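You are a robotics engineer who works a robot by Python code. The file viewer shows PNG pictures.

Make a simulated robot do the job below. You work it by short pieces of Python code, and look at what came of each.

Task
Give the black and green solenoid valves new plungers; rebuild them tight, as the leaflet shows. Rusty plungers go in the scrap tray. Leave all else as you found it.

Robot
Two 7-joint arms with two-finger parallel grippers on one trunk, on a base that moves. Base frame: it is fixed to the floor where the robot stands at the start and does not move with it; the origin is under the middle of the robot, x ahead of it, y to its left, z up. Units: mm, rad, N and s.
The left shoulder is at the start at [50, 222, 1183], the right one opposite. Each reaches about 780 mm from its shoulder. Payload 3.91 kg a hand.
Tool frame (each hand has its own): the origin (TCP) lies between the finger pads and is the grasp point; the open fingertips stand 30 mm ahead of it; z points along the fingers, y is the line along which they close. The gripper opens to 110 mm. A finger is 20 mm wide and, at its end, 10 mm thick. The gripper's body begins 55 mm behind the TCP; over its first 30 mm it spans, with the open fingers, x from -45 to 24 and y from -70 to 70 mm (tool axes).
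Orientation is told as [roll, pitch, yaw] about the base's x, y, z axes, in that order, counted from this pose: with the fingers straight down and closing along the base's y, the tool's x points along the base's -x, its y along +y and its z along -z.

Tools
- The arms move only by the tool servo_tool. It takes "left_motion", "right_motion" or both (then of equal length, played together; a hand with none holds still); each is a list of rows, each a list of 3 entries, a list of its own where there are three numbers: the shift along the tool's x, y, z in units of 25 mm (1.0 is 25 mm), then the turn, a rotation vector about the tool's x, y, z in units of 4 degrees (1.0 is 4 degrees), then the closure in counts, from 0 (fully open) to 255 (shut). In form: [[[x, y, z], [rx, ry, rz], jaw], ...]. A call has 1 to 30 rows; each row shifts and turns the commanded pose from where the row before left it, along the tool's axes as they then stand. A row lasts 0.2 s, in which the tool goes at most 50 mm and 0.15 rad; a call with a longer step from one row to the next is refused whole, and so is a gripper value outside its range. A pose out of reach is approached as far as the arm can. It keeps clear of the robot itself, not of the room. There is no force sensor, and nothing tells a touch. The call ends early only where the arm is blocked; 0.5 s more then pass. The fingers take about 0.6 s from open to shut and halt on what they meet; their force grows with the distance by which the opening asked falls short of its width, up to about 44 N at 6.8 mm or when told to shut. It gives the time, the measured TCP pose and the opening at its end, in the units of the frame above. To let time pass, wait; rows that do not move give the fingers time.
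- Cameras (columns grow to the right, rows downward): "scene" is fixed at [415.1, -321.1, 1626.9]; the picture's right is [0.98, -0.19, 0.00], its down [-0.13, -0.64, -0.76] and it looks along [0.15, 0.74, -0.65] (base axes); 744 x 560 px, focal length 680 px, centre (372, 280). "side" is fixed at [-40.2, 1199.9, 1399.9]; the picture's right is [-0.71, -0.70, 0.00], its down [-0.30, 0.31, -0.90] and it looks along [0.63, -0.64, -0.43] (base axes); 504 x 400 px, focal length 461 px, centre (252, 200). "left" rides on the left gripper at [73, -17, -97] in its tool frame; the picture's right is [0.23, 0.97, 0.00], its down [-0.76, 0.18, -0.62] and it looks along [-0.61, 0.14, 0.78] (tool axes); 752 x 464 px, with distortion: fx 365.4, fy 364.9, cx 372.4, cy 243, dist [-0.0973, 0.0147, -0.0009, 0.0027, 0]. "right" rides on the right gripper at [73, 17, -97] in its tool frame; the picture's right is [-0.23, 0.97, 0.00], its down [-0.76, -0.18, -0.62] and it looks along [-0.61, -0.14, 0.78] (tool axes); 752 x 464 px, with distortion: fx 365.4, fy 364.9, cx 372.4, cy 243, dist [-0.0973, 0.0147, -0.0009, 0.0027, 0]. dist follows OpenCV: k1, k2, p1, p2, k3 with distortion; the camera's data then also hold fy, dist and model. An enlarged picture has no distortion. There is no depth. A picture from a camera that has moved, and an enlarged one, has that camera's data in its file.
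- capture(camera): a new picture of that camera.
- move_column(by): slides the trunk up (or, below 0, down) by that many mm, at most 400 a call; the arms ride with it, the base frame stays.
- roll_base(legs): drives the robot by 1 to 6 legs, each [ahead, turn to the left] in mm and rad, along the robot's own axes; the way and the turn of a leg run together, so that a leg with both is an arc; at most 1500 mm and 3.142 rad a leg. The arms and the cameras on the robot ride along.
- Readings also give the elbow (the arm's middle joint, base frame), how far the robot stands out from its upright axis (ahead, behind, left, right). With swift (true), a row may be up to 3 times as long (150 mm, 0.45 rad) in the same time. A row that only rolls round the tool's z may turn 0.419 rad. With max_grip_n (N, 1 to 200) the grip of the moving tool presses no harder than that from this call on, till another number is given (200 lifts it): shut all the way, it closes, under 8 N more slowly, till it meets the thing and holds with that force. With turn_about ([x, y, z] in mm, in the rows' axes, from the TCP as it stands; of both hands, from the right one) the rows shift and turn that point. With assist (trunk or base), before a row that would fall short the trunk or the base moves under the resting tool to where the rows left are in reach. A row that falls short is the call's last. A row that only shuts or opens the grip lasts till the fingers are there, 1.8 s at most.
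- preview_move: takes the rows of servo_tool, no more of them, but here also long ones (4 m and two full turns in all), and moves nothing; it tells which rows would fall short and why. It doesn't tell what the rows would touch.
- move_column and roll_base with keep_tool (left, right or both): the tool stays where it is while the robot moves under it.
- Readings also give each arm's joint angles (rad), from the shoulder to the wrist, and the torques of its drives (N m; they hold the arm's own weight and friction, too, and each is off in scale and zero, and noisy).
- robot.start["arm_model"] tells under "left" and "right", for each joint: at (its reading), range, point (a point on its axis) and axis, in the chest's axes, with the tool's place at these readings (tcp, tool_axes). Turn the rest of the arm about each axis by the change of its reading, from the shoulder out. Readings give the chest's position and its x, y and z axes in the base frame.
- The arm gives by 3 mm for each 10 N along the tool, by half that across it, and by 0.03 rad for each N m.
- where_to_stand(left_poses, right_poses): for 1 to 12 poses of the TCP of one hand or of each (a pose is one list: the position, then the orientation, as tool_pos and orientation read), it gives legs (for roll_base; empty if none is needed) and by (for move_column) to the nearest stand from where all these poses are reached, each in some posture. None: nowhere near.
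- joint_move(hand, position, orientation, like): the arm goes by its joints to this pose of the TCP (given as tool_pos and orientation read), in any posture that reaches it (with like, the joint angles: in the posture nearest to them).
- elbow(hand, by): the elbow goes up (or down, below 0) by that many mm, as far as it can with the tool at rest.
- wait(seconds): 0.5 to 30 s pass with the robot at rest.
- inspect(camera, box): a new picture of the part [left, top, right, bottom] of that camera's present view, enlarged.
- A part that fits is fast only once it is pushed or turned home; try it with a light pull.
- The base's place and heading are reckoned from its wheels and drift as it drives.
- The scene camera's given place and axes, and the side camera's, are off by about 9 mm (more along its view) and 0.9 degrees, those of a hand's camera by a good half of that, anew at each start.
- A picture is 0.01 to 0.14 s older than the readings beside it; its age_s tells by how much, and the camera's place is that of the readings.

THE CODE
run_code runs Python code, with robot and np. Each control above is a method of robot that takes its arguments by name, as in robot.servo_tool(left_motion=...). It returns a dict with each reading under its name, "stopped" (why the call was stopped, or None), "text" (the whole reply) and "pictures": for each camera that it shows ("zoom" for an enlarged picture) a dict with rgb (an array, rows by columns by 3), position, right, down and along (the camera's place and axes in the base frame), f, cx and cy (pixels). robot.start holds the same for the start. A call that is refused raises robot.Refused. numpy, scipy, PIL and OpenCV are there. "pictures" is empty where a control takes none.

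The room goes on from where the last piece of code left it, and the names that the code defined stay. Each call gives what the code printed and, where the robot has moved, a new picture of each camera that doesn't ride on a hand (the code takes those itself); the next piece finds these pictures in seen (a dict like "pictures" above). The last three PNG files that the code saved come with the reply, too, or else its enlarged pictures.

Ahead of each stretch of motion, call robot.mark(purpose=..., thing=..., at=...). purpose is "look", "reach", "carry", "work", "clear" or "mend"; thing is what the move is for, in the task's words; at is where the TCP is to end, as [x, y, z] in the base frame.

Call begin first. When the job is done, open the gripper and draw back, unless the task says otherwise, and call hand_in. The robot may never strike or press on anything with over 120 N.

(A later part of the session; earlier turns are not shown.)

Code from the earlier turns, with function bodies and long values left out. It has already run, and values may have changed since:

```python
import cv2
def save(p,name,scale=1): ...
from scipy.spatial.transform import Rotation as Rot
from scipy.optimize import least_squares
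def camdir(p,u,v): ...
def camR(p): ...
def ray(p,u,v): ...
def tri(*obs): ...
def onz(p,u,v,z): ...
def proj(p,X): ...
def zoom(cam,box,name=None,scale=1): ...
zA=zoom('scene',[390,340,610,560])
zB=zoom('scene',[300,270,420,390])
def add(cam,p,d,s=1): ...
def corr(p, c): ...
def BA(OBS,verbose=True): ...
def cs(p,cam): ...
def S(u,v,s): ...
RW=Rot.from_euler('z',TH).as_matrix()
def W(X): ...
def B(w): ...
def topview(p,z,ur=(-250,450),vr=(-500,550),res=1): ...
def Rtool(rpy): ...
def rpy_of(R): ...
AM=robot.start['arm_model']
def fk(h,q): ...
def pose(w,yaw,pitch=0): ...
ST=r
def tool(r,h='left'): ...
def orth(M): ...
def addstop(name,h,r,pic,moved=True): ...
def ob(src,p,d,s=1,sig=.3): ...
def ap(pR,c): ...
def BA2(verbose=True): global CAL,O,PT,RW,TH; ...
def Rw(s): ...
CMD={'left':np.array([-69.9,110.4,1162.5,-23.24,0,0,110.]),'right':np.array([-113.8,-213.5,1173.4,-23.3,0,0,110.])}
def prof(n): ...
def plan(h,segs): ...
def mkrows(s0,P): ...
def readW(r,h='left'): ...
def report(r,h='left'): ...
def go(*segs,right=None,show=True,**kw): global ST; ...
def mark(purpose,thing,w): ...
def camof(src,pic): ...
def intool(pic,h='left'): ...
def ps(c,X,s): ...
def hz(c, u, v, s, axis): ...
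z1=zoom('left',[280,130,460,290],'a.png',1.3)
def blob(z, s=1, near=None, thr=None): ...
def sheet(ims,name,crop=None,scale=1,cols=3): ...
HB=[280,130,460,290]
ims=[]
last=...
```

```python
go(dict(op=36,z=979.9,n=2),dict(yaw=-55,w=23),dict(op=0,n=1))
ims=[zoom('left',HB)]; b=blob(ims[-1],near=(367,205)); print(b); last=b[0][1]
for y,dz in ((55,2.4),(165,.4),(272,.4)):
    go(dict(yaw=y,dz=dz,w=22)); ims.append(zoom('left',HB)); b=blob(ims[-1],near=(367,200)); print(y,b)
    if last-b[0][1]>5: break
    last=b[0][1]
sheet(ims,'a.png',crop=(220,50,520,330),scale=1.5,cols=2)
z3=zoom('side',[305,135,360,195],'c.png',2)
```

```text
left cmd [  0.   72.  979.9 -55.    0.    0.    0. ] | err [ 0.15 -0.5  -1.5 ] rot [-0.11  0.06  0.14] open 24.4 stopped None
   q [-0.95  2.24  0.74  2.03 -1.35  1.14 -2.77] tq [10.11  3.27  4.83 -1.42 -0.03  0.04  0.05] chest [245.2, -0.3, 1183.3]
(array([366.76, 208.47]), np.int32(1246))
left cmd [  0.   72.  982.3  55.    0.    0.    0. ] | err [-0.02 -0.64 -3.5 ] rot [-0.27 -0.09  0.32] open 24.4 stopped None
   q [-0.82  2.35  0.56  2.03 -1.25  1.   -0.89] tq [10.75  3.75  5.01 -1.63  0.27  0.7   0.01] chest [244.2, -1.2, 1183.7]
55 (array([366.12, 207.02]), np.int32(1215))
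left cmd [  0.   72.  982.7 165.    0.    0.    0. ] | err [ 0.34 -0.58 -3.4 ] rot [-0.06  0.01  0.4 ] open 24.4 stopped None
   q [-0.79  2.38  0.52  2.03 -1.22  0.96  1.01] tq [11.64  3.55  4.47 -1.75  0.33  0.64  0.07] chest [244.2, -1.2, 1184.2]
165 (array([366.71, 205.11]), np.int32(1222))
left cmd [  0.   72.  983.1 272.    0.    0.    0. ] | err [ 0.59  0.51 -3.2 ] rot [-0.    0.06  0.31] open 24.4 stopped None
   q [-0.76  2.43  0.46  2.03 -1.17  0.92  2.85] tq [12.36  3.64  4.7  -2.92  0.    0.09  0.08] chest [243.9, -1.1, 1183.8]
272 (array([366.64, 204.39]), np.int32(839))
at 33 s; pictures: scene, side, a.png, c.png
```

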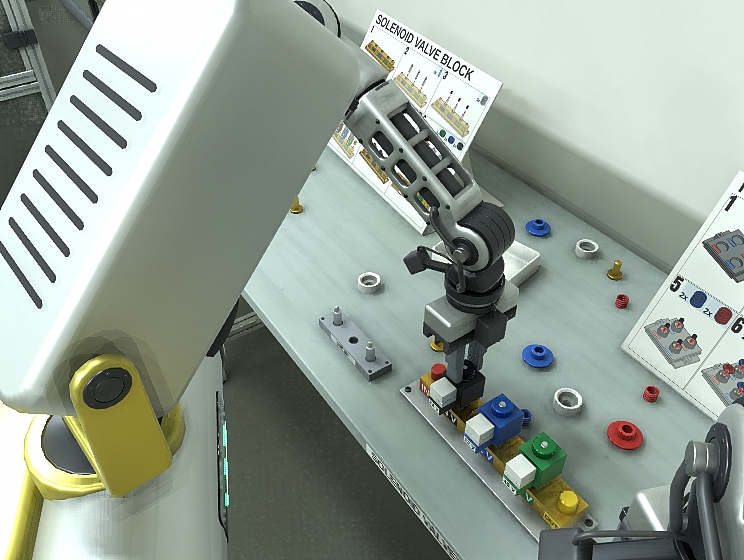

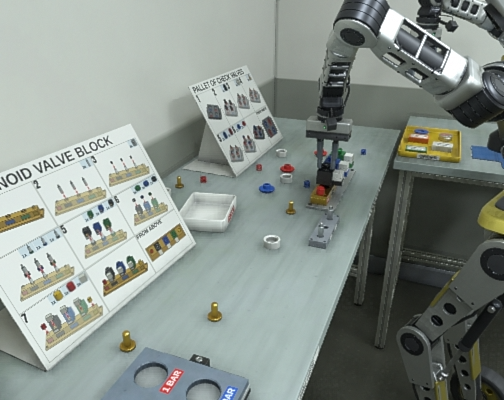

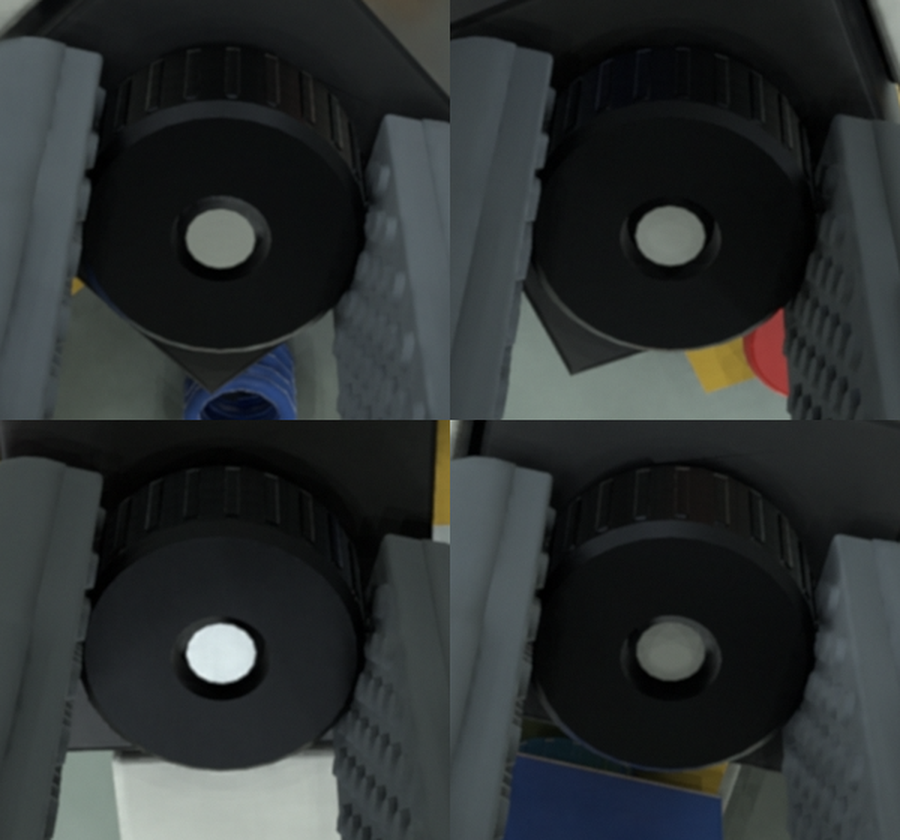

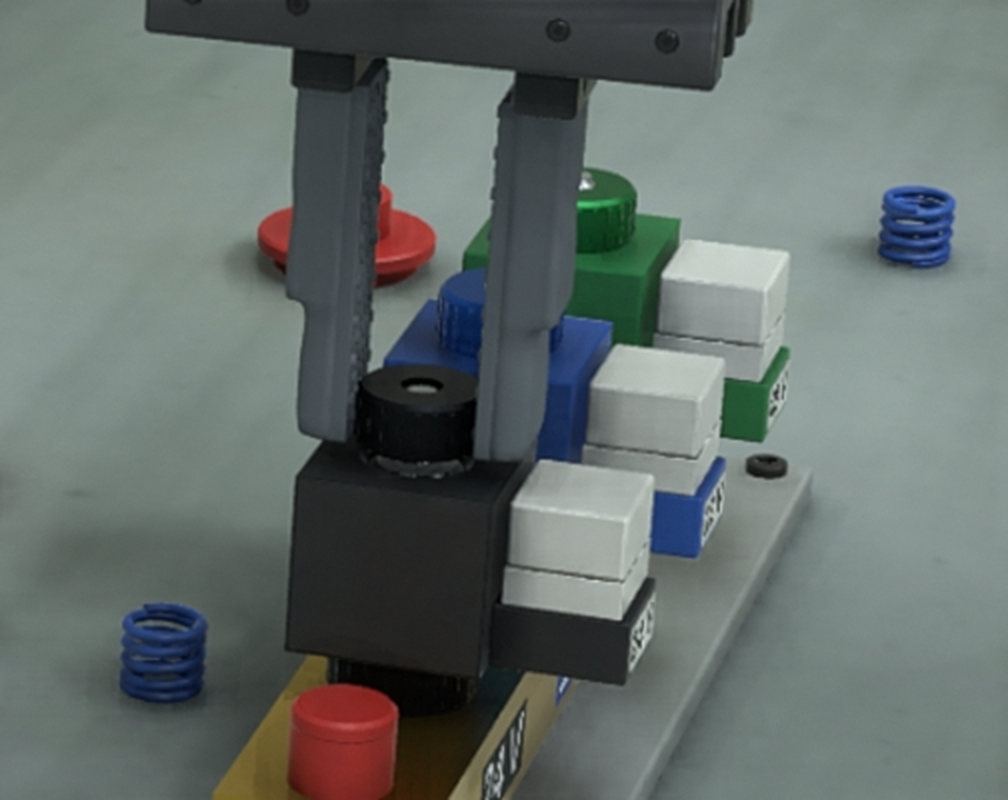

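```python
go(dict(op=36,z=981.2,n=2),dict(yaw=-55,w=23),dict(op=0,n=1))
ims=[zoom('left',HB)]; b=blob(ims[-1],near=(367,205)); print(b); last=b[0][1]; sd=[zoom('side',[305,135,360,195])]
for y,dz in ((55,2.6),(165,.4),(272,.4)):
    go(dict(yaw=y,dz=dz,w=22)); ims.append(zoom('left',HB)); sd.append(zoom('side',[305,135,360,195])); b=blob(ims[-1],near=(367,200)); print(y,b)
    if abs(last-b[0][1])>4: break
    last=b[0][1]
sheet(ims,'a.png',crop=(220,50,520,330),scale=1.5,cols=2)
sheet(sd,'b.png',crop=(130,150,300,280),scale=3,cols=2)
```

```text
left cmd [  0.   72.  981.2 -55.    0.    0.    0. ] | err [-0.82  0.79 -1.3 ] rot [ 0.08  0.19 -0.14] open 24.6 stopped None
   q [-0.94  2.24  0.74  2.03 -1.34  1.14 -2.78] tq [10.3   3.21  4.83 -1.82 -0.16  0.11  0.03] chest [244.1, -0.5, 1182.9]
(array([366.59, 206.26]), np.int32(729))
left cmd [  0.   72.  983.8  55.    0.    0.    0. ] | err [-0.42 -0.58 -3.5 ] rot [-0.3   0.07  0.15] open 24.6 stopped None
   q [-0.86  2.31  0.62  2.03 -1.28  1.05 -0.88] tq [11.27  2.39  4.96 -2.79 -0.22  0.58  0.04] chest [245.0, -1.4, 1184.6]
55 (array([364.8 , 205.31]), np.int32(653))
left cmd [  0.   72.  984.2 165.    0.    0.    0. ] | err [-0.8 -0.2 -3.6] rot [-0.14 -0.08  0.51] open 24.6 stopped None
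   q [-0.79  2.38  0.52  2.03 -1.21  0.97  1.01] tq [11.63  3.6   4.22 -1.69  0.3   0.54  0.08] chest [245.3, -1.1, 1184.5]
165 (array([366.04, 200.6 ]), np.int32(1116))
at 43 s; pictures: scene, side, a.png, b.png
```

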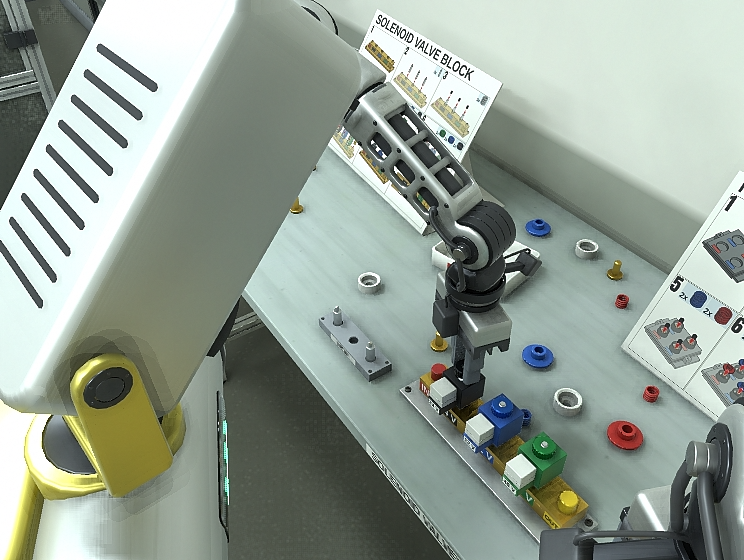

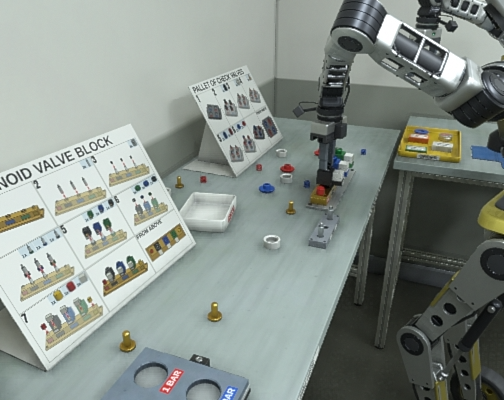

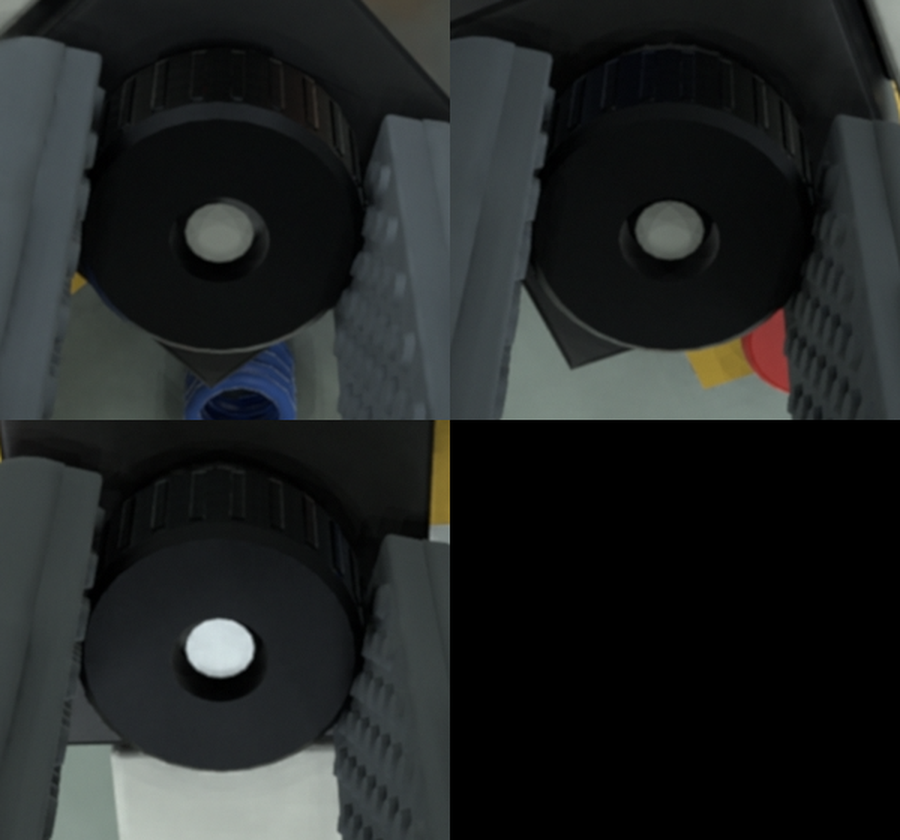

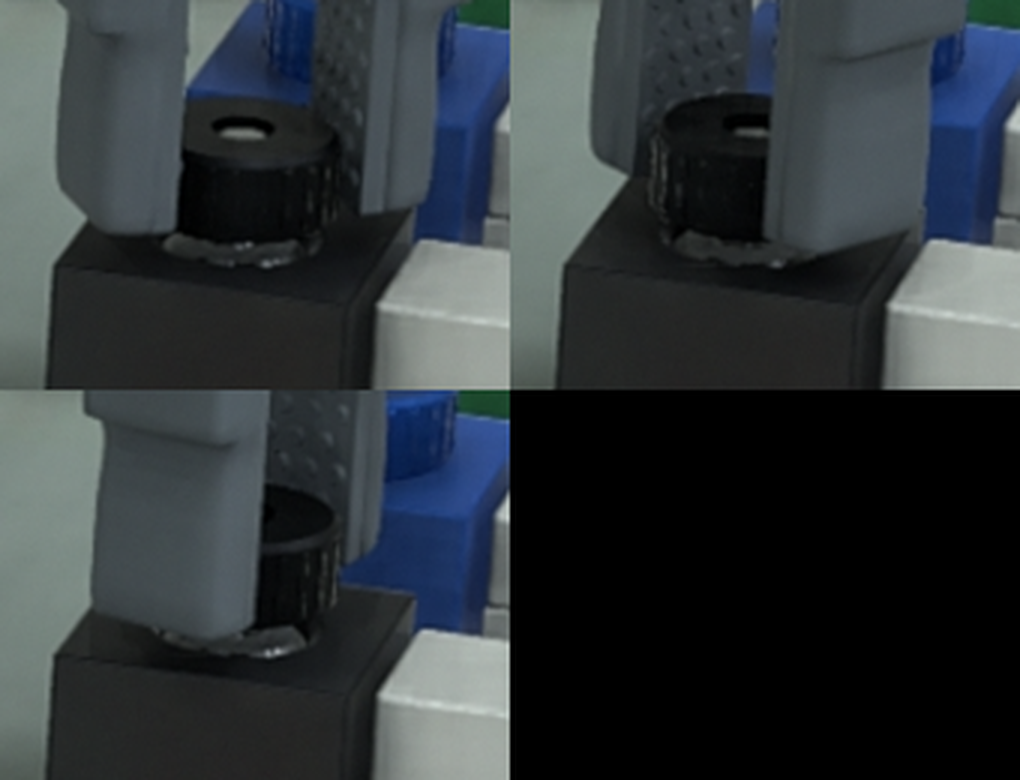

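```python
go(dict(yaw=272,dz=.8,w=22))
z1=zoom('left',HB); sheet([z1],'a.png',crop=(220,50,520,330),scale=2)
z3=zoom('side',[318,152,340,176],'b.png',2)
z2=zoom('scene',[445,355,490,400],'c.png',1.2)
```

```text
left cmd [  0.  72. 985. 272.   0.   0.   0.] | err [ 0.15  1.02 -4.  ] rot [0.23 0.07 0.43] open 24.6 stopped None
   q [-0.76  2.42  0.47  2.03 -1.17  0.93  2.86] tq [12.21  3.61  5.02 -2.56  0.11 -0.04  0.08] chest [245.0, -1.0, 1184.5]
at 44 s; pictures: scene, side, a.png, b.png, c.png
```

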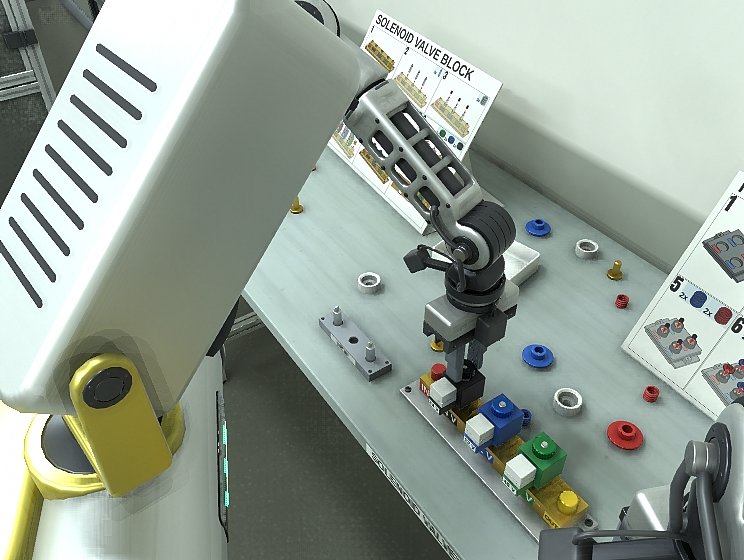

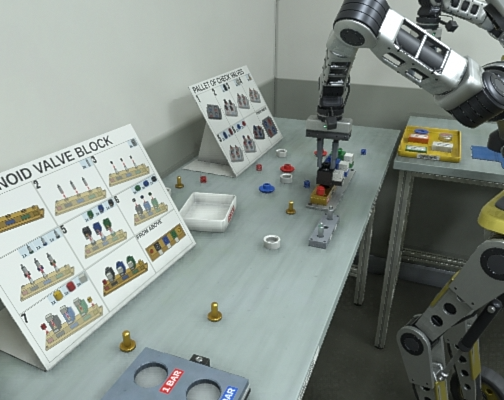

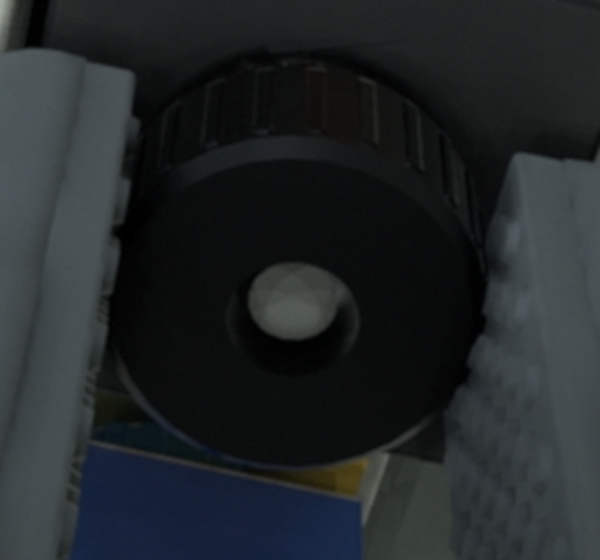

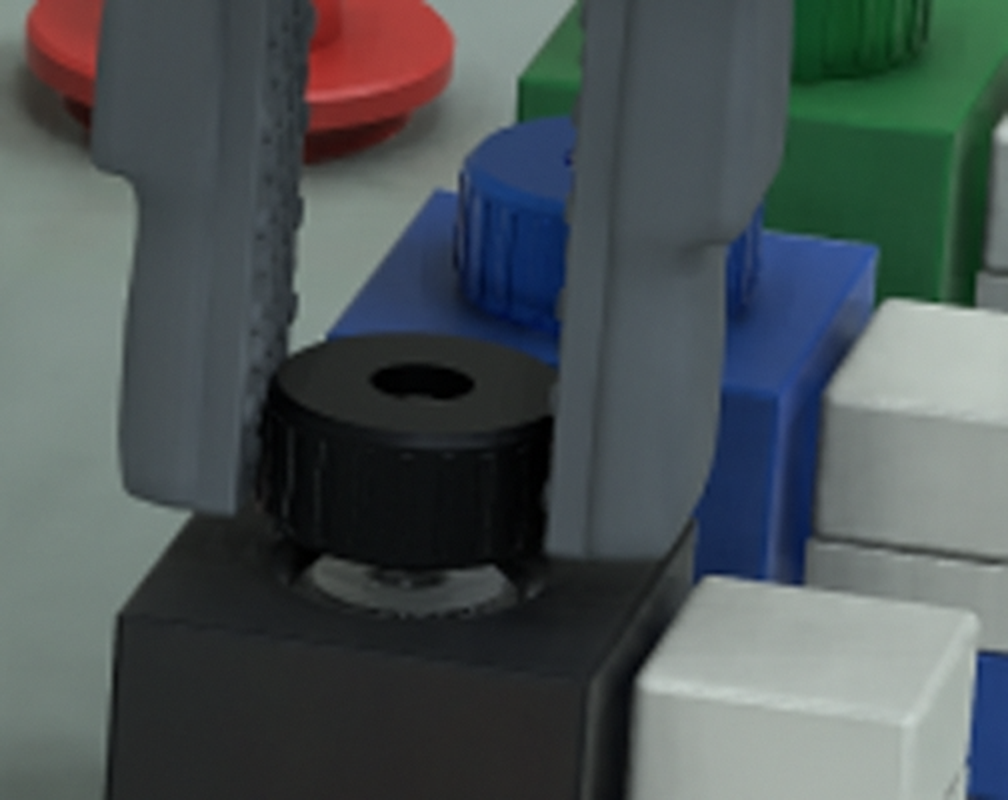

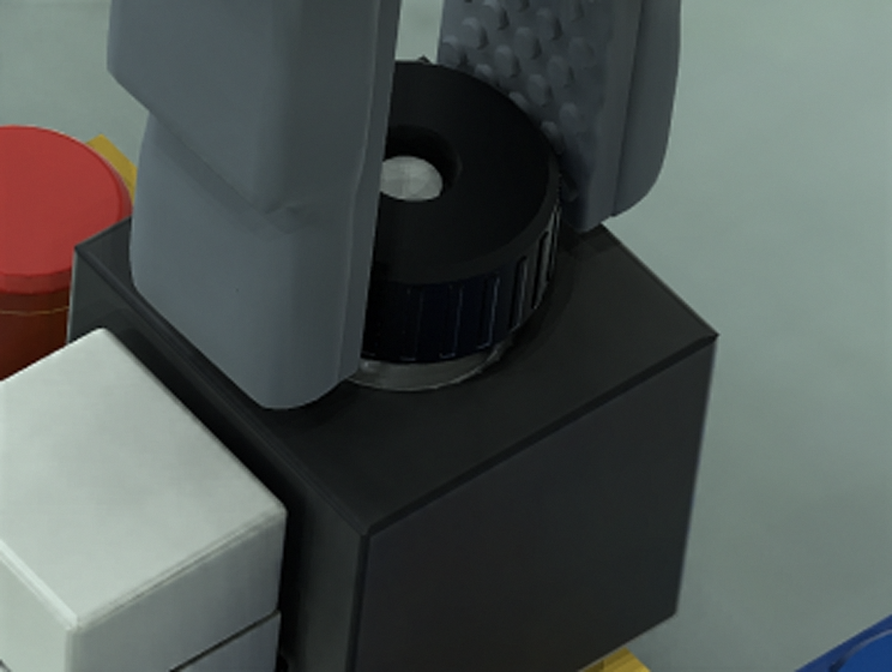

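```python
def zerr():
    p,R=readW(ST); q=ST['left_joint angles']; pf,_,_=fk('left',q)
    return p[2]-CMD['left'][2], pf[2]+1183.4-CMD['left'][2]
go(dict(op=36,z=982.8,n=2),dict(yaw=-55,w=23),dict(op=0,n=1))
ims=[zoom('left',HB)]; sd=[zoom('side',[305,135,360,195])]; e0=np.mean(zerr()); print(zerr())
for y,dz in ((55,3.2),(165,.4),(272,.4)):
    go(dict(yaw=y,dz=dz,w=22)); ims.append(zoom('left',HB)); sd.append(zoom('side',[305,135,360,195])); print(y,zerr())
    if np.mean(zerr())>e0-1.3: break
sheet(ims,'a.png',crop=(220,50,520,330),scale=1.5,cols=2)
sheet(sd,'b.png',crop=(130,150,300,280),scale=3,cols=2)
```

```text
left cmd [  0.   72.  982.8 -55.    0.    0.    0. ] | err [ 0.92  0.26 -1.1 ] rot [-0.13  0.19  0.2 ] open 24.7 stopped None
   q [-0.94  2.24  0.75  2.02 -1.34  1.14 -2.77] tq [10.06  3.07  4.9  -1.08  0.04 -0.01  0.07] chest [243.3, -1.2, 1183.7]
(np.float64(-1.099999999999909), np.float64(-1.5557181471003787))
left cmd [  0.  72. 986.  55.   0.   0.   0.] | err [-0.37  1.57 -3.9 ] rot [-0.3   0.07  0.27] open 24.7 stopped None
   q [-0.85  2.31  0.61  2.03 -1.27  1.05 -0.88] tq [12.37  3.75  6.02 -2.75  0.04  0.31  0.08] chest [243.8, -1.1, 1184.0]
55 (np.float64(-3.8999999999999773), np.float64(-3.9967557777224556))
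left cmd [  0.   72.  986.4 165.    0.    0.    0. ] | err [ 0.77  1.2  -1.6 ] rot [-0.37  0.16  0.46] open 24.7 stopped None
   q [-0.78  2.38  0.52  2.03 -1.2   0.98  1.  ] tq [ 9.91  4.04  4.35 -1.78 -0.15  0.01  0.08] chest [243.3, -1.1, 1184.0]
165 (np.float64(-1.6000000000000227), np.float64(-1.4800373651297605))
at 53 s; pictures: scene, side, a.png, b.png
```

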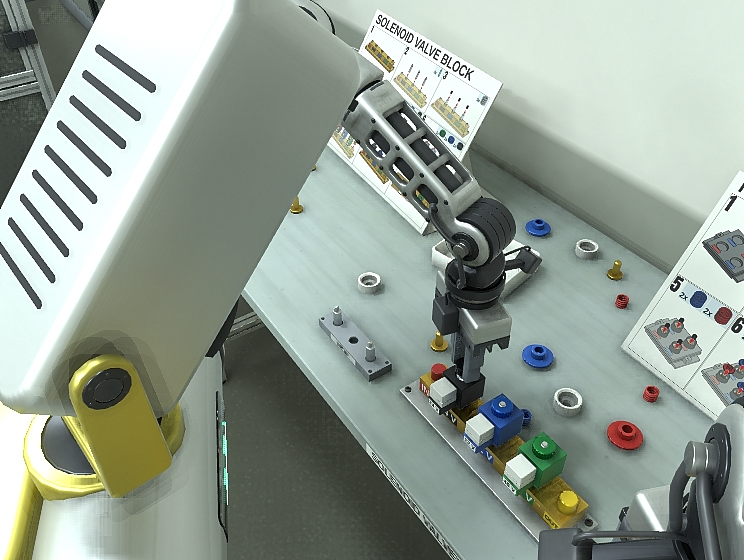

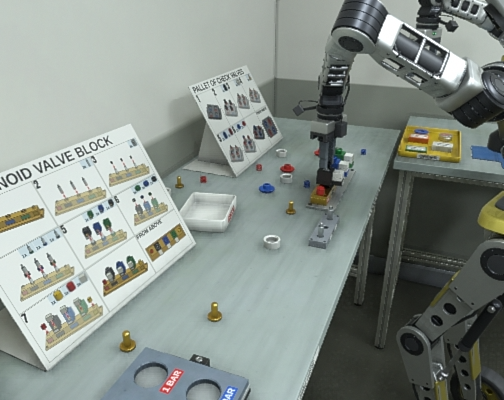

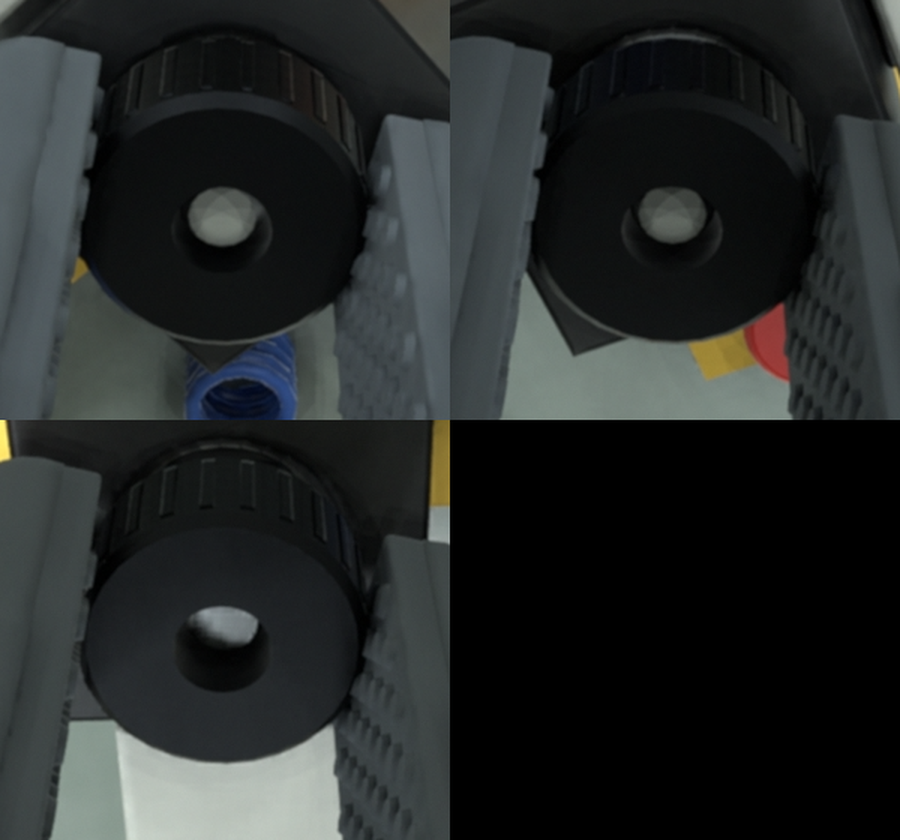

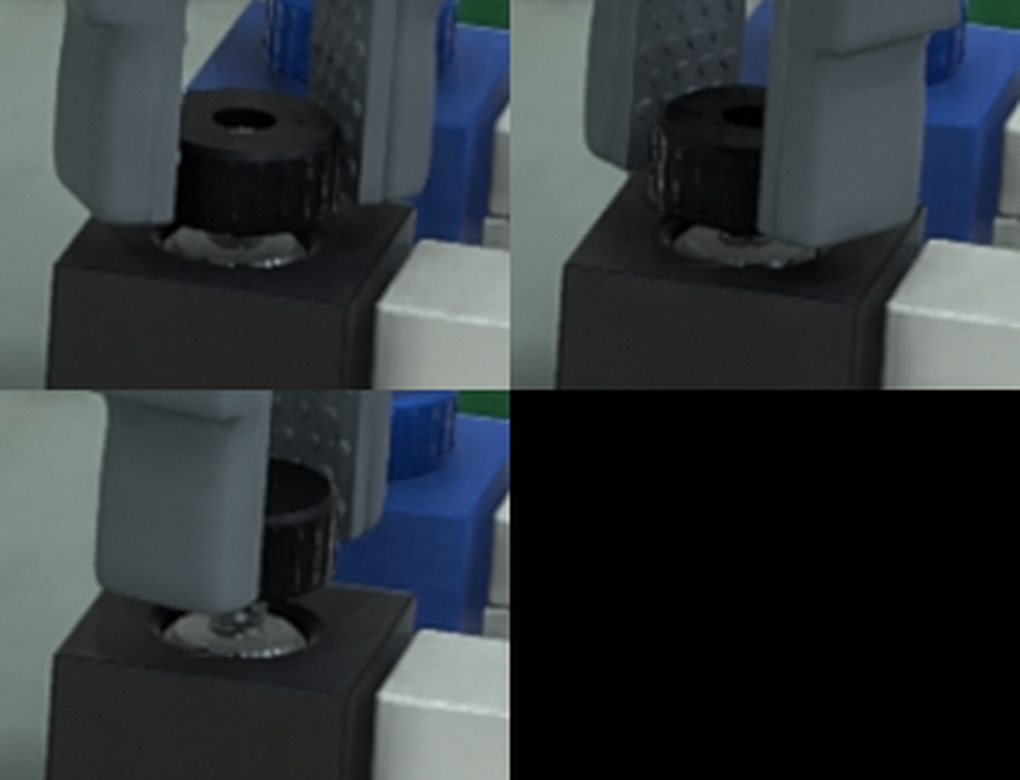

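```python
c=camof('scene',zB); top=onz(c,416,489,876.2); print('rack corner',top,hz(c,416,523,1,top[:2]))
c=camof('scene',zA); top=onz(c,511,553,867.6); print('plate corner',top)
mark('carry','nut of the black solenoid valve',(-92,-5,894))
go(dict(z=1008,n=3),dict(uv=(-92,-5),yaw=95,ov=1,n=11),dict(z=897,ov=4,n=8))
z2=zoom('scene',[400,420,480,500],'a.png',1.2)
z3=zoom('side',[325,165,375,215],'b.png',2)
zc=zoom('scene',[425,340,505,420],'c.png',1.3)
```

```text
rack corner [-69.13 192.87 876.2 ] (np.float64(860.2913681151849), np.float64(0.17722870393494733))
plate corner [ -43.47 -151.61  867.6 ]
Traceback (most recent call last):
  File "code28", line 5, in <module>
    go(dict(z=1008,n=3),dict(uv=(-92,-5),yaw=95,ov=1,n=11),dict(z=897,ov=4,n=8))
    ~~^^^^^^^^^^^^^^^^^^^^^^^^^^^^^^^^^^^^^^^^^^^^^^^^^^^^^^^^^^^^^^^^^^^^^^^^^^
  File "code16", line 48, in go
    r=robot.servo_tool(**{h+'_motion':mkrows(CMD[h],P[i:i+30]) for h,P in Ps.items()},**kw)
Refused: row 6 steps farther than a row can; nothing moved
at 53 s; pictures: scene, side
```

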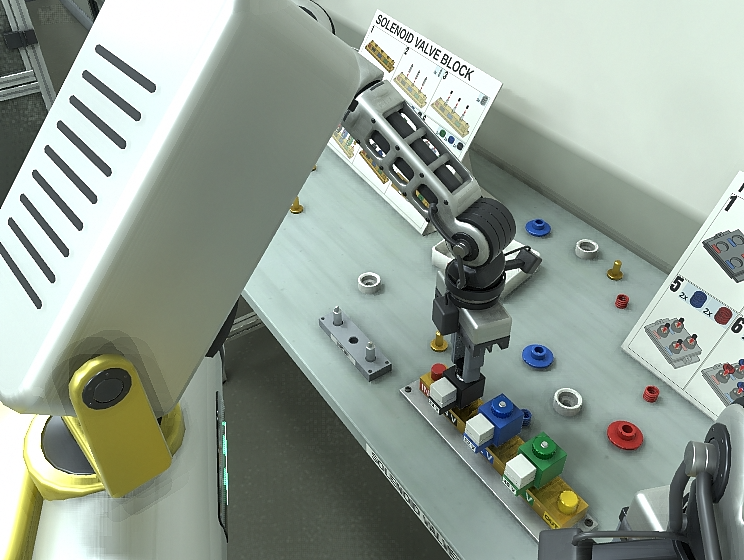

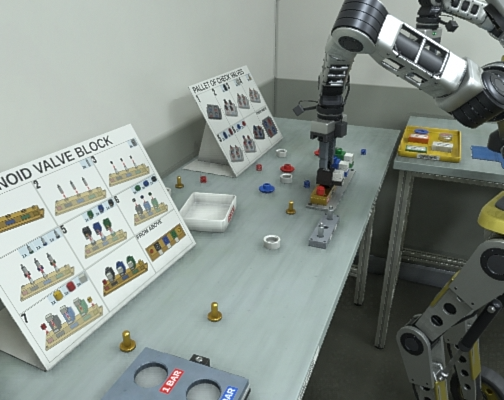

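```python
ZT=861.
OBST={'block':('b',(-22,-136,ZT),(22,136,894.5)),'plate':('b',(-44,-152,ZT),(28,152,871)),'rack':('b',(-70,192,ZT),(-30,337,877)),
 'red':('c',(0,122),10.5,912),'yel':('c',(0,-122),10.5,912),'n1':('c',(-50.1,218.5),7,911),'n2':('c',(-50.2,310.3),7,911),'brass':('c',(58.6,191.7),13,892),
 'bspring':('c',(72,20),9,882),'ring':('c',(52,378),18,880),'ring2':('c',(140,5),18,880),'bdisc':('c',(165,90),24,880)}
def valve(n,v):
    OBST[n+'coil']=('b',(-20,v-20,908),(20,v+20,945.5)); OBST[n+'plug']=('b',(-48,v-13.5,908),(-20,v+13.5,944)); OBST[n+'nut']=('c',(0,v),13.5,960)
valve('b',0); valve('g',-72); valve('k',72); OBST['knut']=('c',(0,72),4,960)
def boxpts(lo,hi,st=5):
    g=[np.linspace(a,b,max(2,int(abs(b-a)/st)+1)) for a,b in zip(lo,hi)]; return np.stack(np.meshgrid(*g),-1).reshape(-1,3)
def cylpts(r,z0,z1):
    return np.array([[r*np.cos(a),r*np.sin(a),z] for a in np.linspace(0,6.28,20) for z in np.linspace(z0,z1,max(2,int(abs(z1-z0)/6)))])
def dist(o,X):
    if o[0]=='b': d=np.maximum(np.array(o[1])-X,X-np.array(o[2]))
    else: d=np.stack([np.linalg.norm(X[:,:2]-o[1],axis=1)-o[2],X[:,2]-o[3]],1)
    return (np.linalg.norm(np.maximum(d,0),axis=1)+np.minimum(d.max(1),0)).min()
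def check(segs,held=None,width=None,skip=()):
    P=np.vstack([CMD['left'],plan('left',segs)]); out={}
    for a,b in zip(P[:-1],P[1:]):
        for f in (.5,1):
            s=a+(b-a)*f; w=max(s[6],width or 0)/2
            fg=[boxpts((-10,g*w,5),(10,g*(w+10),30),4) for g in(1,-1)]+[boxpts((-12,g*w,-55),(12,g*(w+17),5)) for g in(1,-1)]
            parts={'fing':np.vstack(fg),'body':boxpts((-45,-70,-85),(24,70,-55),8),'cam':boxpts((55,-42,-125),(102,8,-82),8)}
            if held is not None: parts['held']=held
            R=Rw(s)
            for pn,X in parts.items():
                X=X@R.T+s[:3]
                for n,o in OBST.items():
                    if n in skip: continue
                    d=dist(o,X)
                    if d<12: out[(pn,n)]=min(out.get((pn,n),99),round(float(d),1))
    D=np.diff(P,axis=0); print('rows',len(D),'max step',np.linalg.norm(D[:,:3],axis=1).max().round(1),np.abs(D[:,3]).max().round(1),'near:',out)
    return min(out.values(),default=99)
segs=[dict(z=1008,n=3),dict(uv=(-92,-5),n=8,ov=1),dict(yaw=95,ov=8,n=12),dict(z=896.5,ov=7,n=8)]
m=check(segs,held=cylpts(13.3,19.6,31.6),width=26,skip=('knut',))
if m>3:
    go(*segs)
    z2=zoom('scene',[400,420,480,500],'a.png',1.2)
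    z3=zoom('side',[325,165,375,215],'b.png',2)
    zc=zoom('scene',[425,340,505,420],'c.png',1.3)
```

```text
rows 15 max step 24.0 7.8 near: {('held', 'kcoil'): 11.4, ('body', 'bnut'): 8.8, ('body', 'bcoil'): 6.1, ('body', 'bplug'): 7.5, ('body', 'kcoil'): 10.5}
left cmd [-92.   -5.  896.5  95.    0.    0.    0. ] | err [ 0.3   0.89 19.7 ] rot [0.15 0.25 2.49] open 24.7 stopped None
   q [-1.16  2.57  0.81  2.17 -1.55  0.95  0.41] tq [11.06  0.17  4.27 -0.1   0.    0.03  0.07] chest [243.4, -0.5, 1183.2]
at 56 s; pictures: scene, side, a.png, b.png, c.png
```

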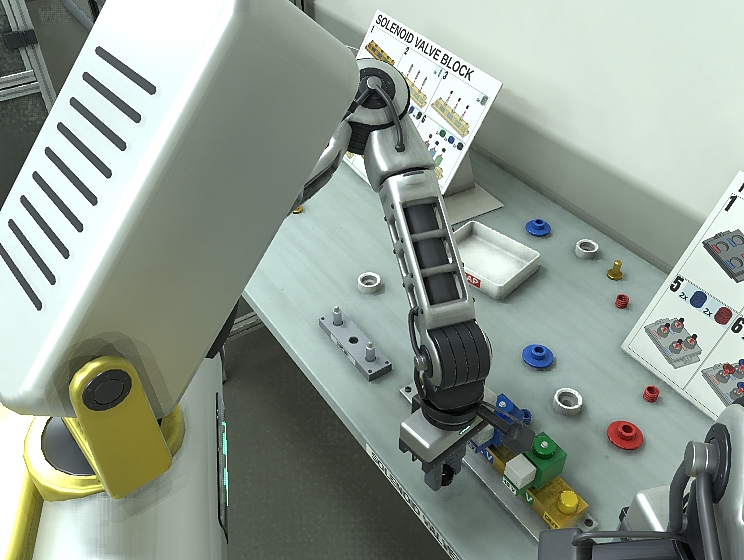

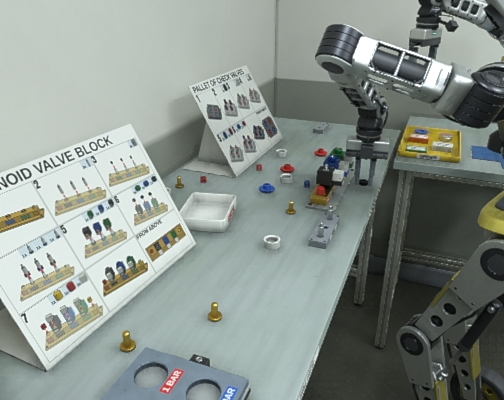

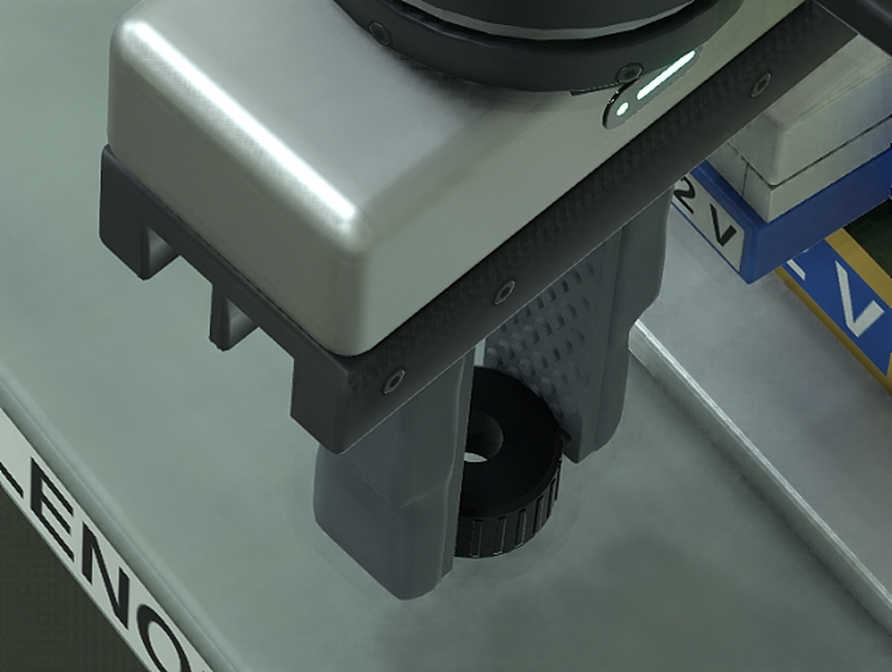

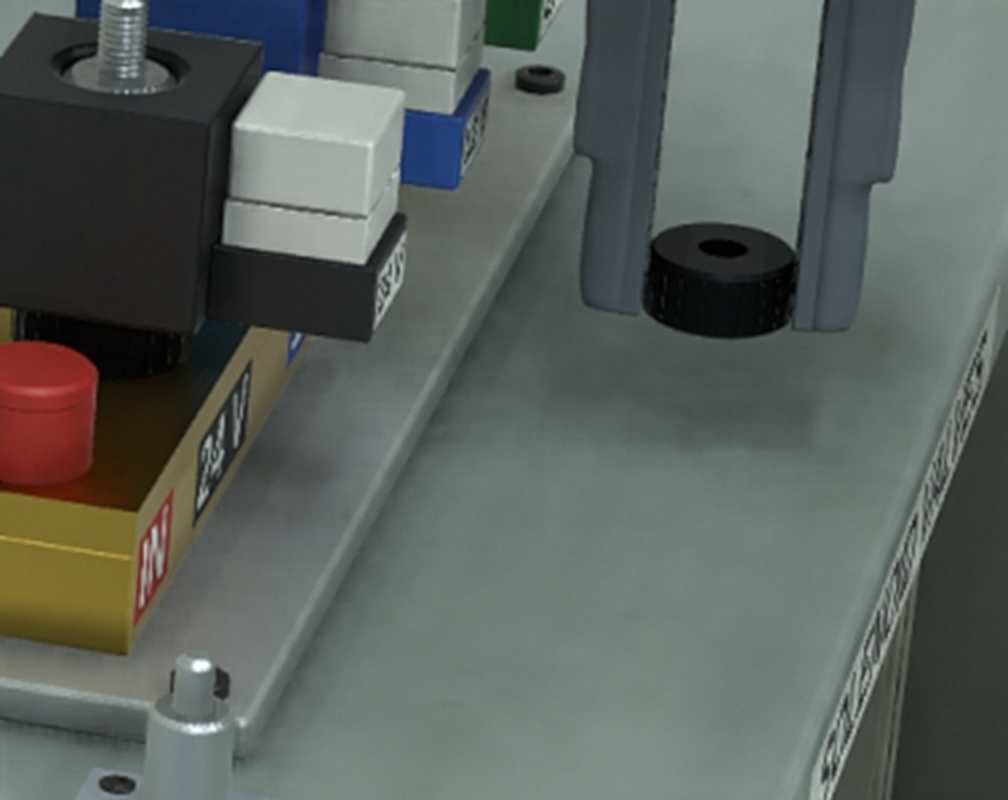

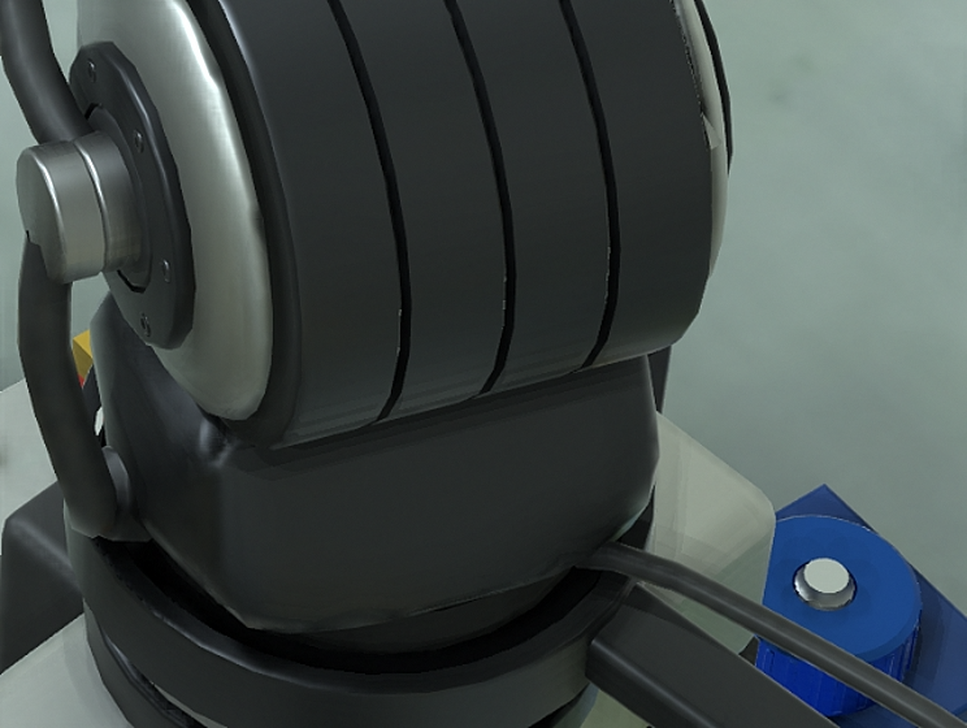

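```python
print(ST['text'])
for dz in (-5,-22):
    print(robot.preview_move(left_motion=[[[0,0,-dz/25],[0,0,0],255]])['text'])
```

```text
time: 56.2
left_tool_pos: [583.0, 140.8, 916.2]
left_orientation: [0.004, -0.003, 2.105]
left_opening: 24.7
left_joint angles: [-1.157, 2.566, 0.81, 2.168, -1.55, 0.953, 0.414]
left_joint torques: [11.06, 0.17, 4.27, -0.1, 0.0, 0.03, 0.07]
left_elbow: [535.6, 371.4, 1274.4]
left hand out of reach, approached as far as the arm can: row 13 (row 13: joint 1, 2 at its end (1 is at the shoulder); short by 8.0 mm and 0.017 rad)
right_tool_pos: [620.5, -187.8, 1174.0]
right_orientation: [0.001, 0.001, -0.003]
right_opening: 110.1
right_joint angles: [2.035, 0.829, -1.517, 1.89, -1.136, 1.836, -2.012]
right_joint torques: [9.45, -1.59, 5.7, -1.76, 0.08, -0.02, 0.05]
right_elbow: [490.1, -432.5, 1279.3]
left joints allow a turn about the tool's z of: [3.316, -2.443]
trunk travel left (down, up): [-425.0, 57.0]
robot x, y, heading: [243.9, 0.8, -0.001]
stands out: [422.0, 293.0, 443.0, 490.0]
chest position: [243.4, -0.5, 1183.2]
chest axes: [[1.0, -0.0023, 0.0001], [0.0023, 1.0, 0.0], [-0.0001, 0.0, 1.0]]
every row is in reach
left hand would fall short: row 1 (row 1: joint 1, 2 at its end (1 is at the shoulder); short by 20.0 mm and 0.0 rad; another posture of the arm reaches the last pose; with assist the robot looks for a place from which the rows are in reach)
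at 56 s; pictures: scene, side
```

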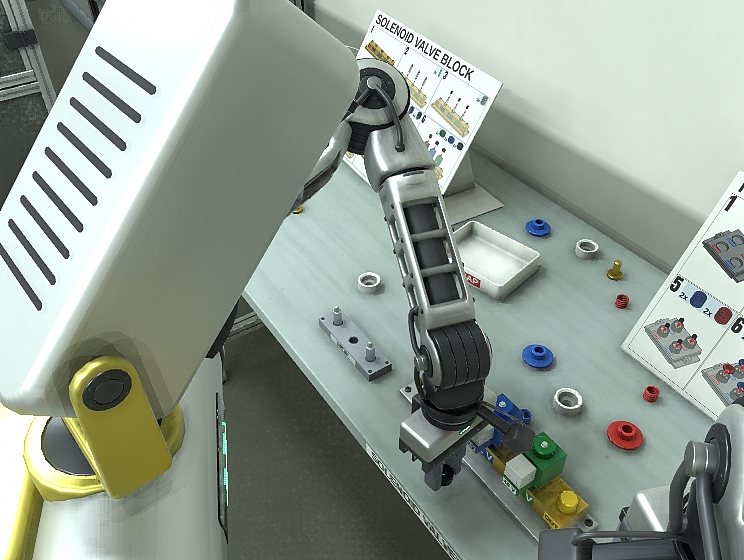

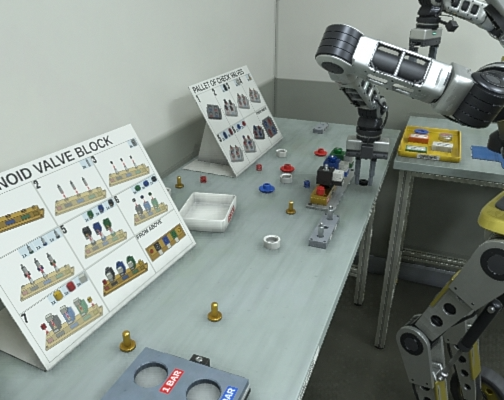

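```python
LIM=np.array(AM['left']['range'])
Rc_=Rot.from_euler('z',-.0023+CAL['dr'][2]).as_matrix()
def ik(w,yaw,by,q0,ry=0,qref=None):
    s=np.array([*w,yaw,0,ry,0]); Rt=Rc_.T@RW@Rw(s); pt=Rc_.T@(B(w)-np.array([245.5,0,1183.4+by]))
    def f(q):
        p,R,_=fk('left',q); mid=LIM.mean(1); half=(LIM[:,1]-LIM[:,0])/2
        return np.r_[(p-pt),200*Rot.from_matrix(R@Rt.T).as_rotvec(),.3*(((q-mid)/half)**6)[:6]]
    s=least_squares(f,np.clip(q0,LIM[:,0]+.01,LIM[:,1]-.01),bounds=(LIM[:,0],LIM[:,1])); q=s.x
    return q,np.linalg.norm(s.fun[:6]),np.minimum(q-LIM[:,0],LIM[:,1]-q)[:6].min()
q0=np.array([-.8,2.3,.6,2.,-1.2,1.,0.])
T_={'parkA':(-92,-5,892),'parkB':(-90,135,892),'parkC':(-90,-100,892),'n1':(-50,218,905),'n2':(-50,310,905),'k':(0,72,925),'g':(0,-72,925),'gup':(0,-72,1050),'kup':(0,72,1050),'tray':(225,285,905),'trayup':(225,285,990)}
for by in (-60,-100,-140,-180):
    print('by',by)
    for n,w in T_.items():
        q,e,m=ik(w,110,by,q0); print('  ',n,q,'err %.1f margin %.2f'%(e,m),'yawmin %.0f'%(110-np.degrees(q[6]+3.0)))
```

```text
by -60
   parkA [-1.08  2.52  0.87  2.2  -1.46  1.03  0.59] err 0.0 margin 0.04 yawmin -96
   parkB [-0.62  2.1   0.29  2.42 -1.57  0.99  0.28] err 0.0 margin 0.09 yawmin -78
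   parkC [-1.15  2.57  1.    2.09 -1.42  0.97  0.57] err 50.3 margin 0.00 yawmin -94
   n1 [ 0.    1.91 -0.3   2.29 -1.5   1.13 -0.17] err 0.0 margin 0.22 yawmin -52
   n2 [ 0.69  1.98 -1.03  2.19 -1.47  1.16 -0.53] err 0.0 margin 0.33 yawmin -31
   k [-0.84  2.31  0.62  2.03 -1.27  1.06  0.07] err 0.0 margin 0.25 yawmin -66
   g [-1.15  2.57  1.02  1.81 -1.29  1.13  0.27] err 21.0 margin 0.00 yawmin -77
   gup [-1.15  2.57  1.39  1.67 -1.22  1.57  0.25] err 7.0 margin 0.00 yawmin -76
   kup [-0.65  2.26  0.82  1.95 -1.06  1.42 -0.01] err 0.0 margin 0.31 yawmin -61
   tray [-1.15  2.5   0.    0.8  -0.28  1.12 -1.3 ] err 3.9 margin 0.00 yawmin 13
   trayup [-1.05  2.38  0.38  0.72 -0.7   1.39 -1.17] err 0.0 margin 0.10 yawmin 5
by -100
   parkA [-1.    2.48  0.93  2.21 -1.34  1.11  0.54] err 0.0 margin 0.08 yawmin -93
   parkB [-0.47  2.04  0.33  2.44 -1.43  1.14  0.2 ] err 0.0 margin 0.08 yawmin -74
   parkC [-1.15  2.57  1.13  2.06 -1.36  1.11  0.56] err 38.9 margin 0.00 yawmin -94
   n1 [ 0.14  1.96 -0.3   2.29 -1.37  1.21 -0.22] err 0.0 margin 0.22 yawmin -49
   n2 [ 0.72  2.03 -0.93  2.19 -1.37  1.26 -0.57] err 0.0 margin 0.32 yawmin -29
   k [-0.77  2.28  0.68  2.02 -1.2   1.18  0.04] err 0.0 margin 0.29 yawmin -64
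   g [-1.15  2.57  1.14  1.77 -1.26  1.28  0.26] err 12.5 margin 0.00 yawmin -77
   gup [-1.15  2.57  1.51  1.63 -1.21  1.69  0.25] err 10.2 margin 0.00 yawmin -76
   kup [-0.6   2.27  0.87  1.88 -1.    1.52 -0.04] err 0.0 margin 0.29 yawmin -60
   tray [-1.12  2.39  0.3   0.75 -0.61  1.28 -1.19] err 0.0 margin 0.03 yawmin 6
   trayup [-1.02  2.39  0.45  0.65 -0.76  1.5  -1.18] err 0.0 margin 0.13 yawmin 6
by -140
   parkA [-0.93  2.45  1.01  2.2  -1.23  1.2   0.49] err 0.0 margin 0.11 yawmin -90
   parkB [-0.33  2.02  0.37  2.42 -1.28  1.25  0.15] err 0.0 margin 0.09 yawmin -70
   parkC [-1.15  2.57  1.25  2.03 -1.3   1.25  0.55] err 31.1 margin 0.00 yawmin -94
   n1 [ 0.22  2.01 -0.25  2.28 -1.24  1.29 -0.26] err 0.0 margin 0.24 yawmin -47
   n2 [ 0.72  2.08 -0.8   2.18 -1.26  1.35 -0.6 ] err 0.0 margin 0.34 yawmin -27
   k [-0.71  2.26  0.74  2.   -1.13  1.29  0.02] err 0.0 margin 0.31 yawmin -63
   g [-1.15  2.57  1.26  1.72 -1.24  1.42  0.26] err 7.8 margin 0.00 yawmin -77
   gup [-1.11  2.57  1.57  1.58 -1.18  1.76  0.24] err 16.9 margin 0.00 yawmin -75
   kup [-0.55  2.3   0.9   1.8  -0.93  1.61 -0.07] err 0.0 margin 0.26 yawmin -58
   tray [-1.06  2.38  0.37  0.72 -0.69  1.38 -1.17] err 0.0 margin 0.09 yawmin 5
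   trayup [-1.02  2.42  0.52  0.52 -0.81  1.63 -1.21] err 0.0 margin 0.13 yawmin 7
by -180
   parkA [-0.86  2.43  1.08  2.17 -1.13  1.3   0.45] err 0.0 margin 0.13 yawmin -88
   parkB [-0.21  2.05  0.39  2.39 -1.13  1.34  0.09] err 0.0 margin 0.12 yawmin -67
   parkC [-1.15  2.57  1.38  1.99 -1.24  1.38  0.55] err 27.0 margin 0.00 yawmin -93
   n1 [ 0.27  2.07 -0.18  2.24 -1.12  1.38 -0.31] err 0.0 margin 0.28 yawmin -44
   n2 [ 0.7   2.13 -0.67  2.14 -1.16  1.43 -0.64] err 0.0 margin 0.37 yawmin -25
   k [-0.66  2.26  0.81  1.95 -1.07  1.4  -0.01] err 0.0 margin 0.31 yawmin -62
   g [-1.15  2.57  1.38  1.68 -1.22  1.55  0.25] err 6.8 margin 0.00 yawmin -76
   gup [-1.03  2.57  1.57  1.53 -1.12  1.79  0.21] err 25.6 margin 0.00 yawmin -74
   kup [-0.51  2.35  0.93  1.7  -0.87  1.7  -0.1 ] err 0.0 margin 0.22 yawmin -56
   tray [-1.02  2.39  0.44  0.66 -0.76  1.49 -1.17] err 0.0 margin 0.13 yawmin 5
   trayup [-1.11  2.52  0.61  0.2  -0.84  1.81 -1.33] err 0.0 margin 0.04 yawmin 14
at 56 s; pictures: none, as the robot has not moved
```

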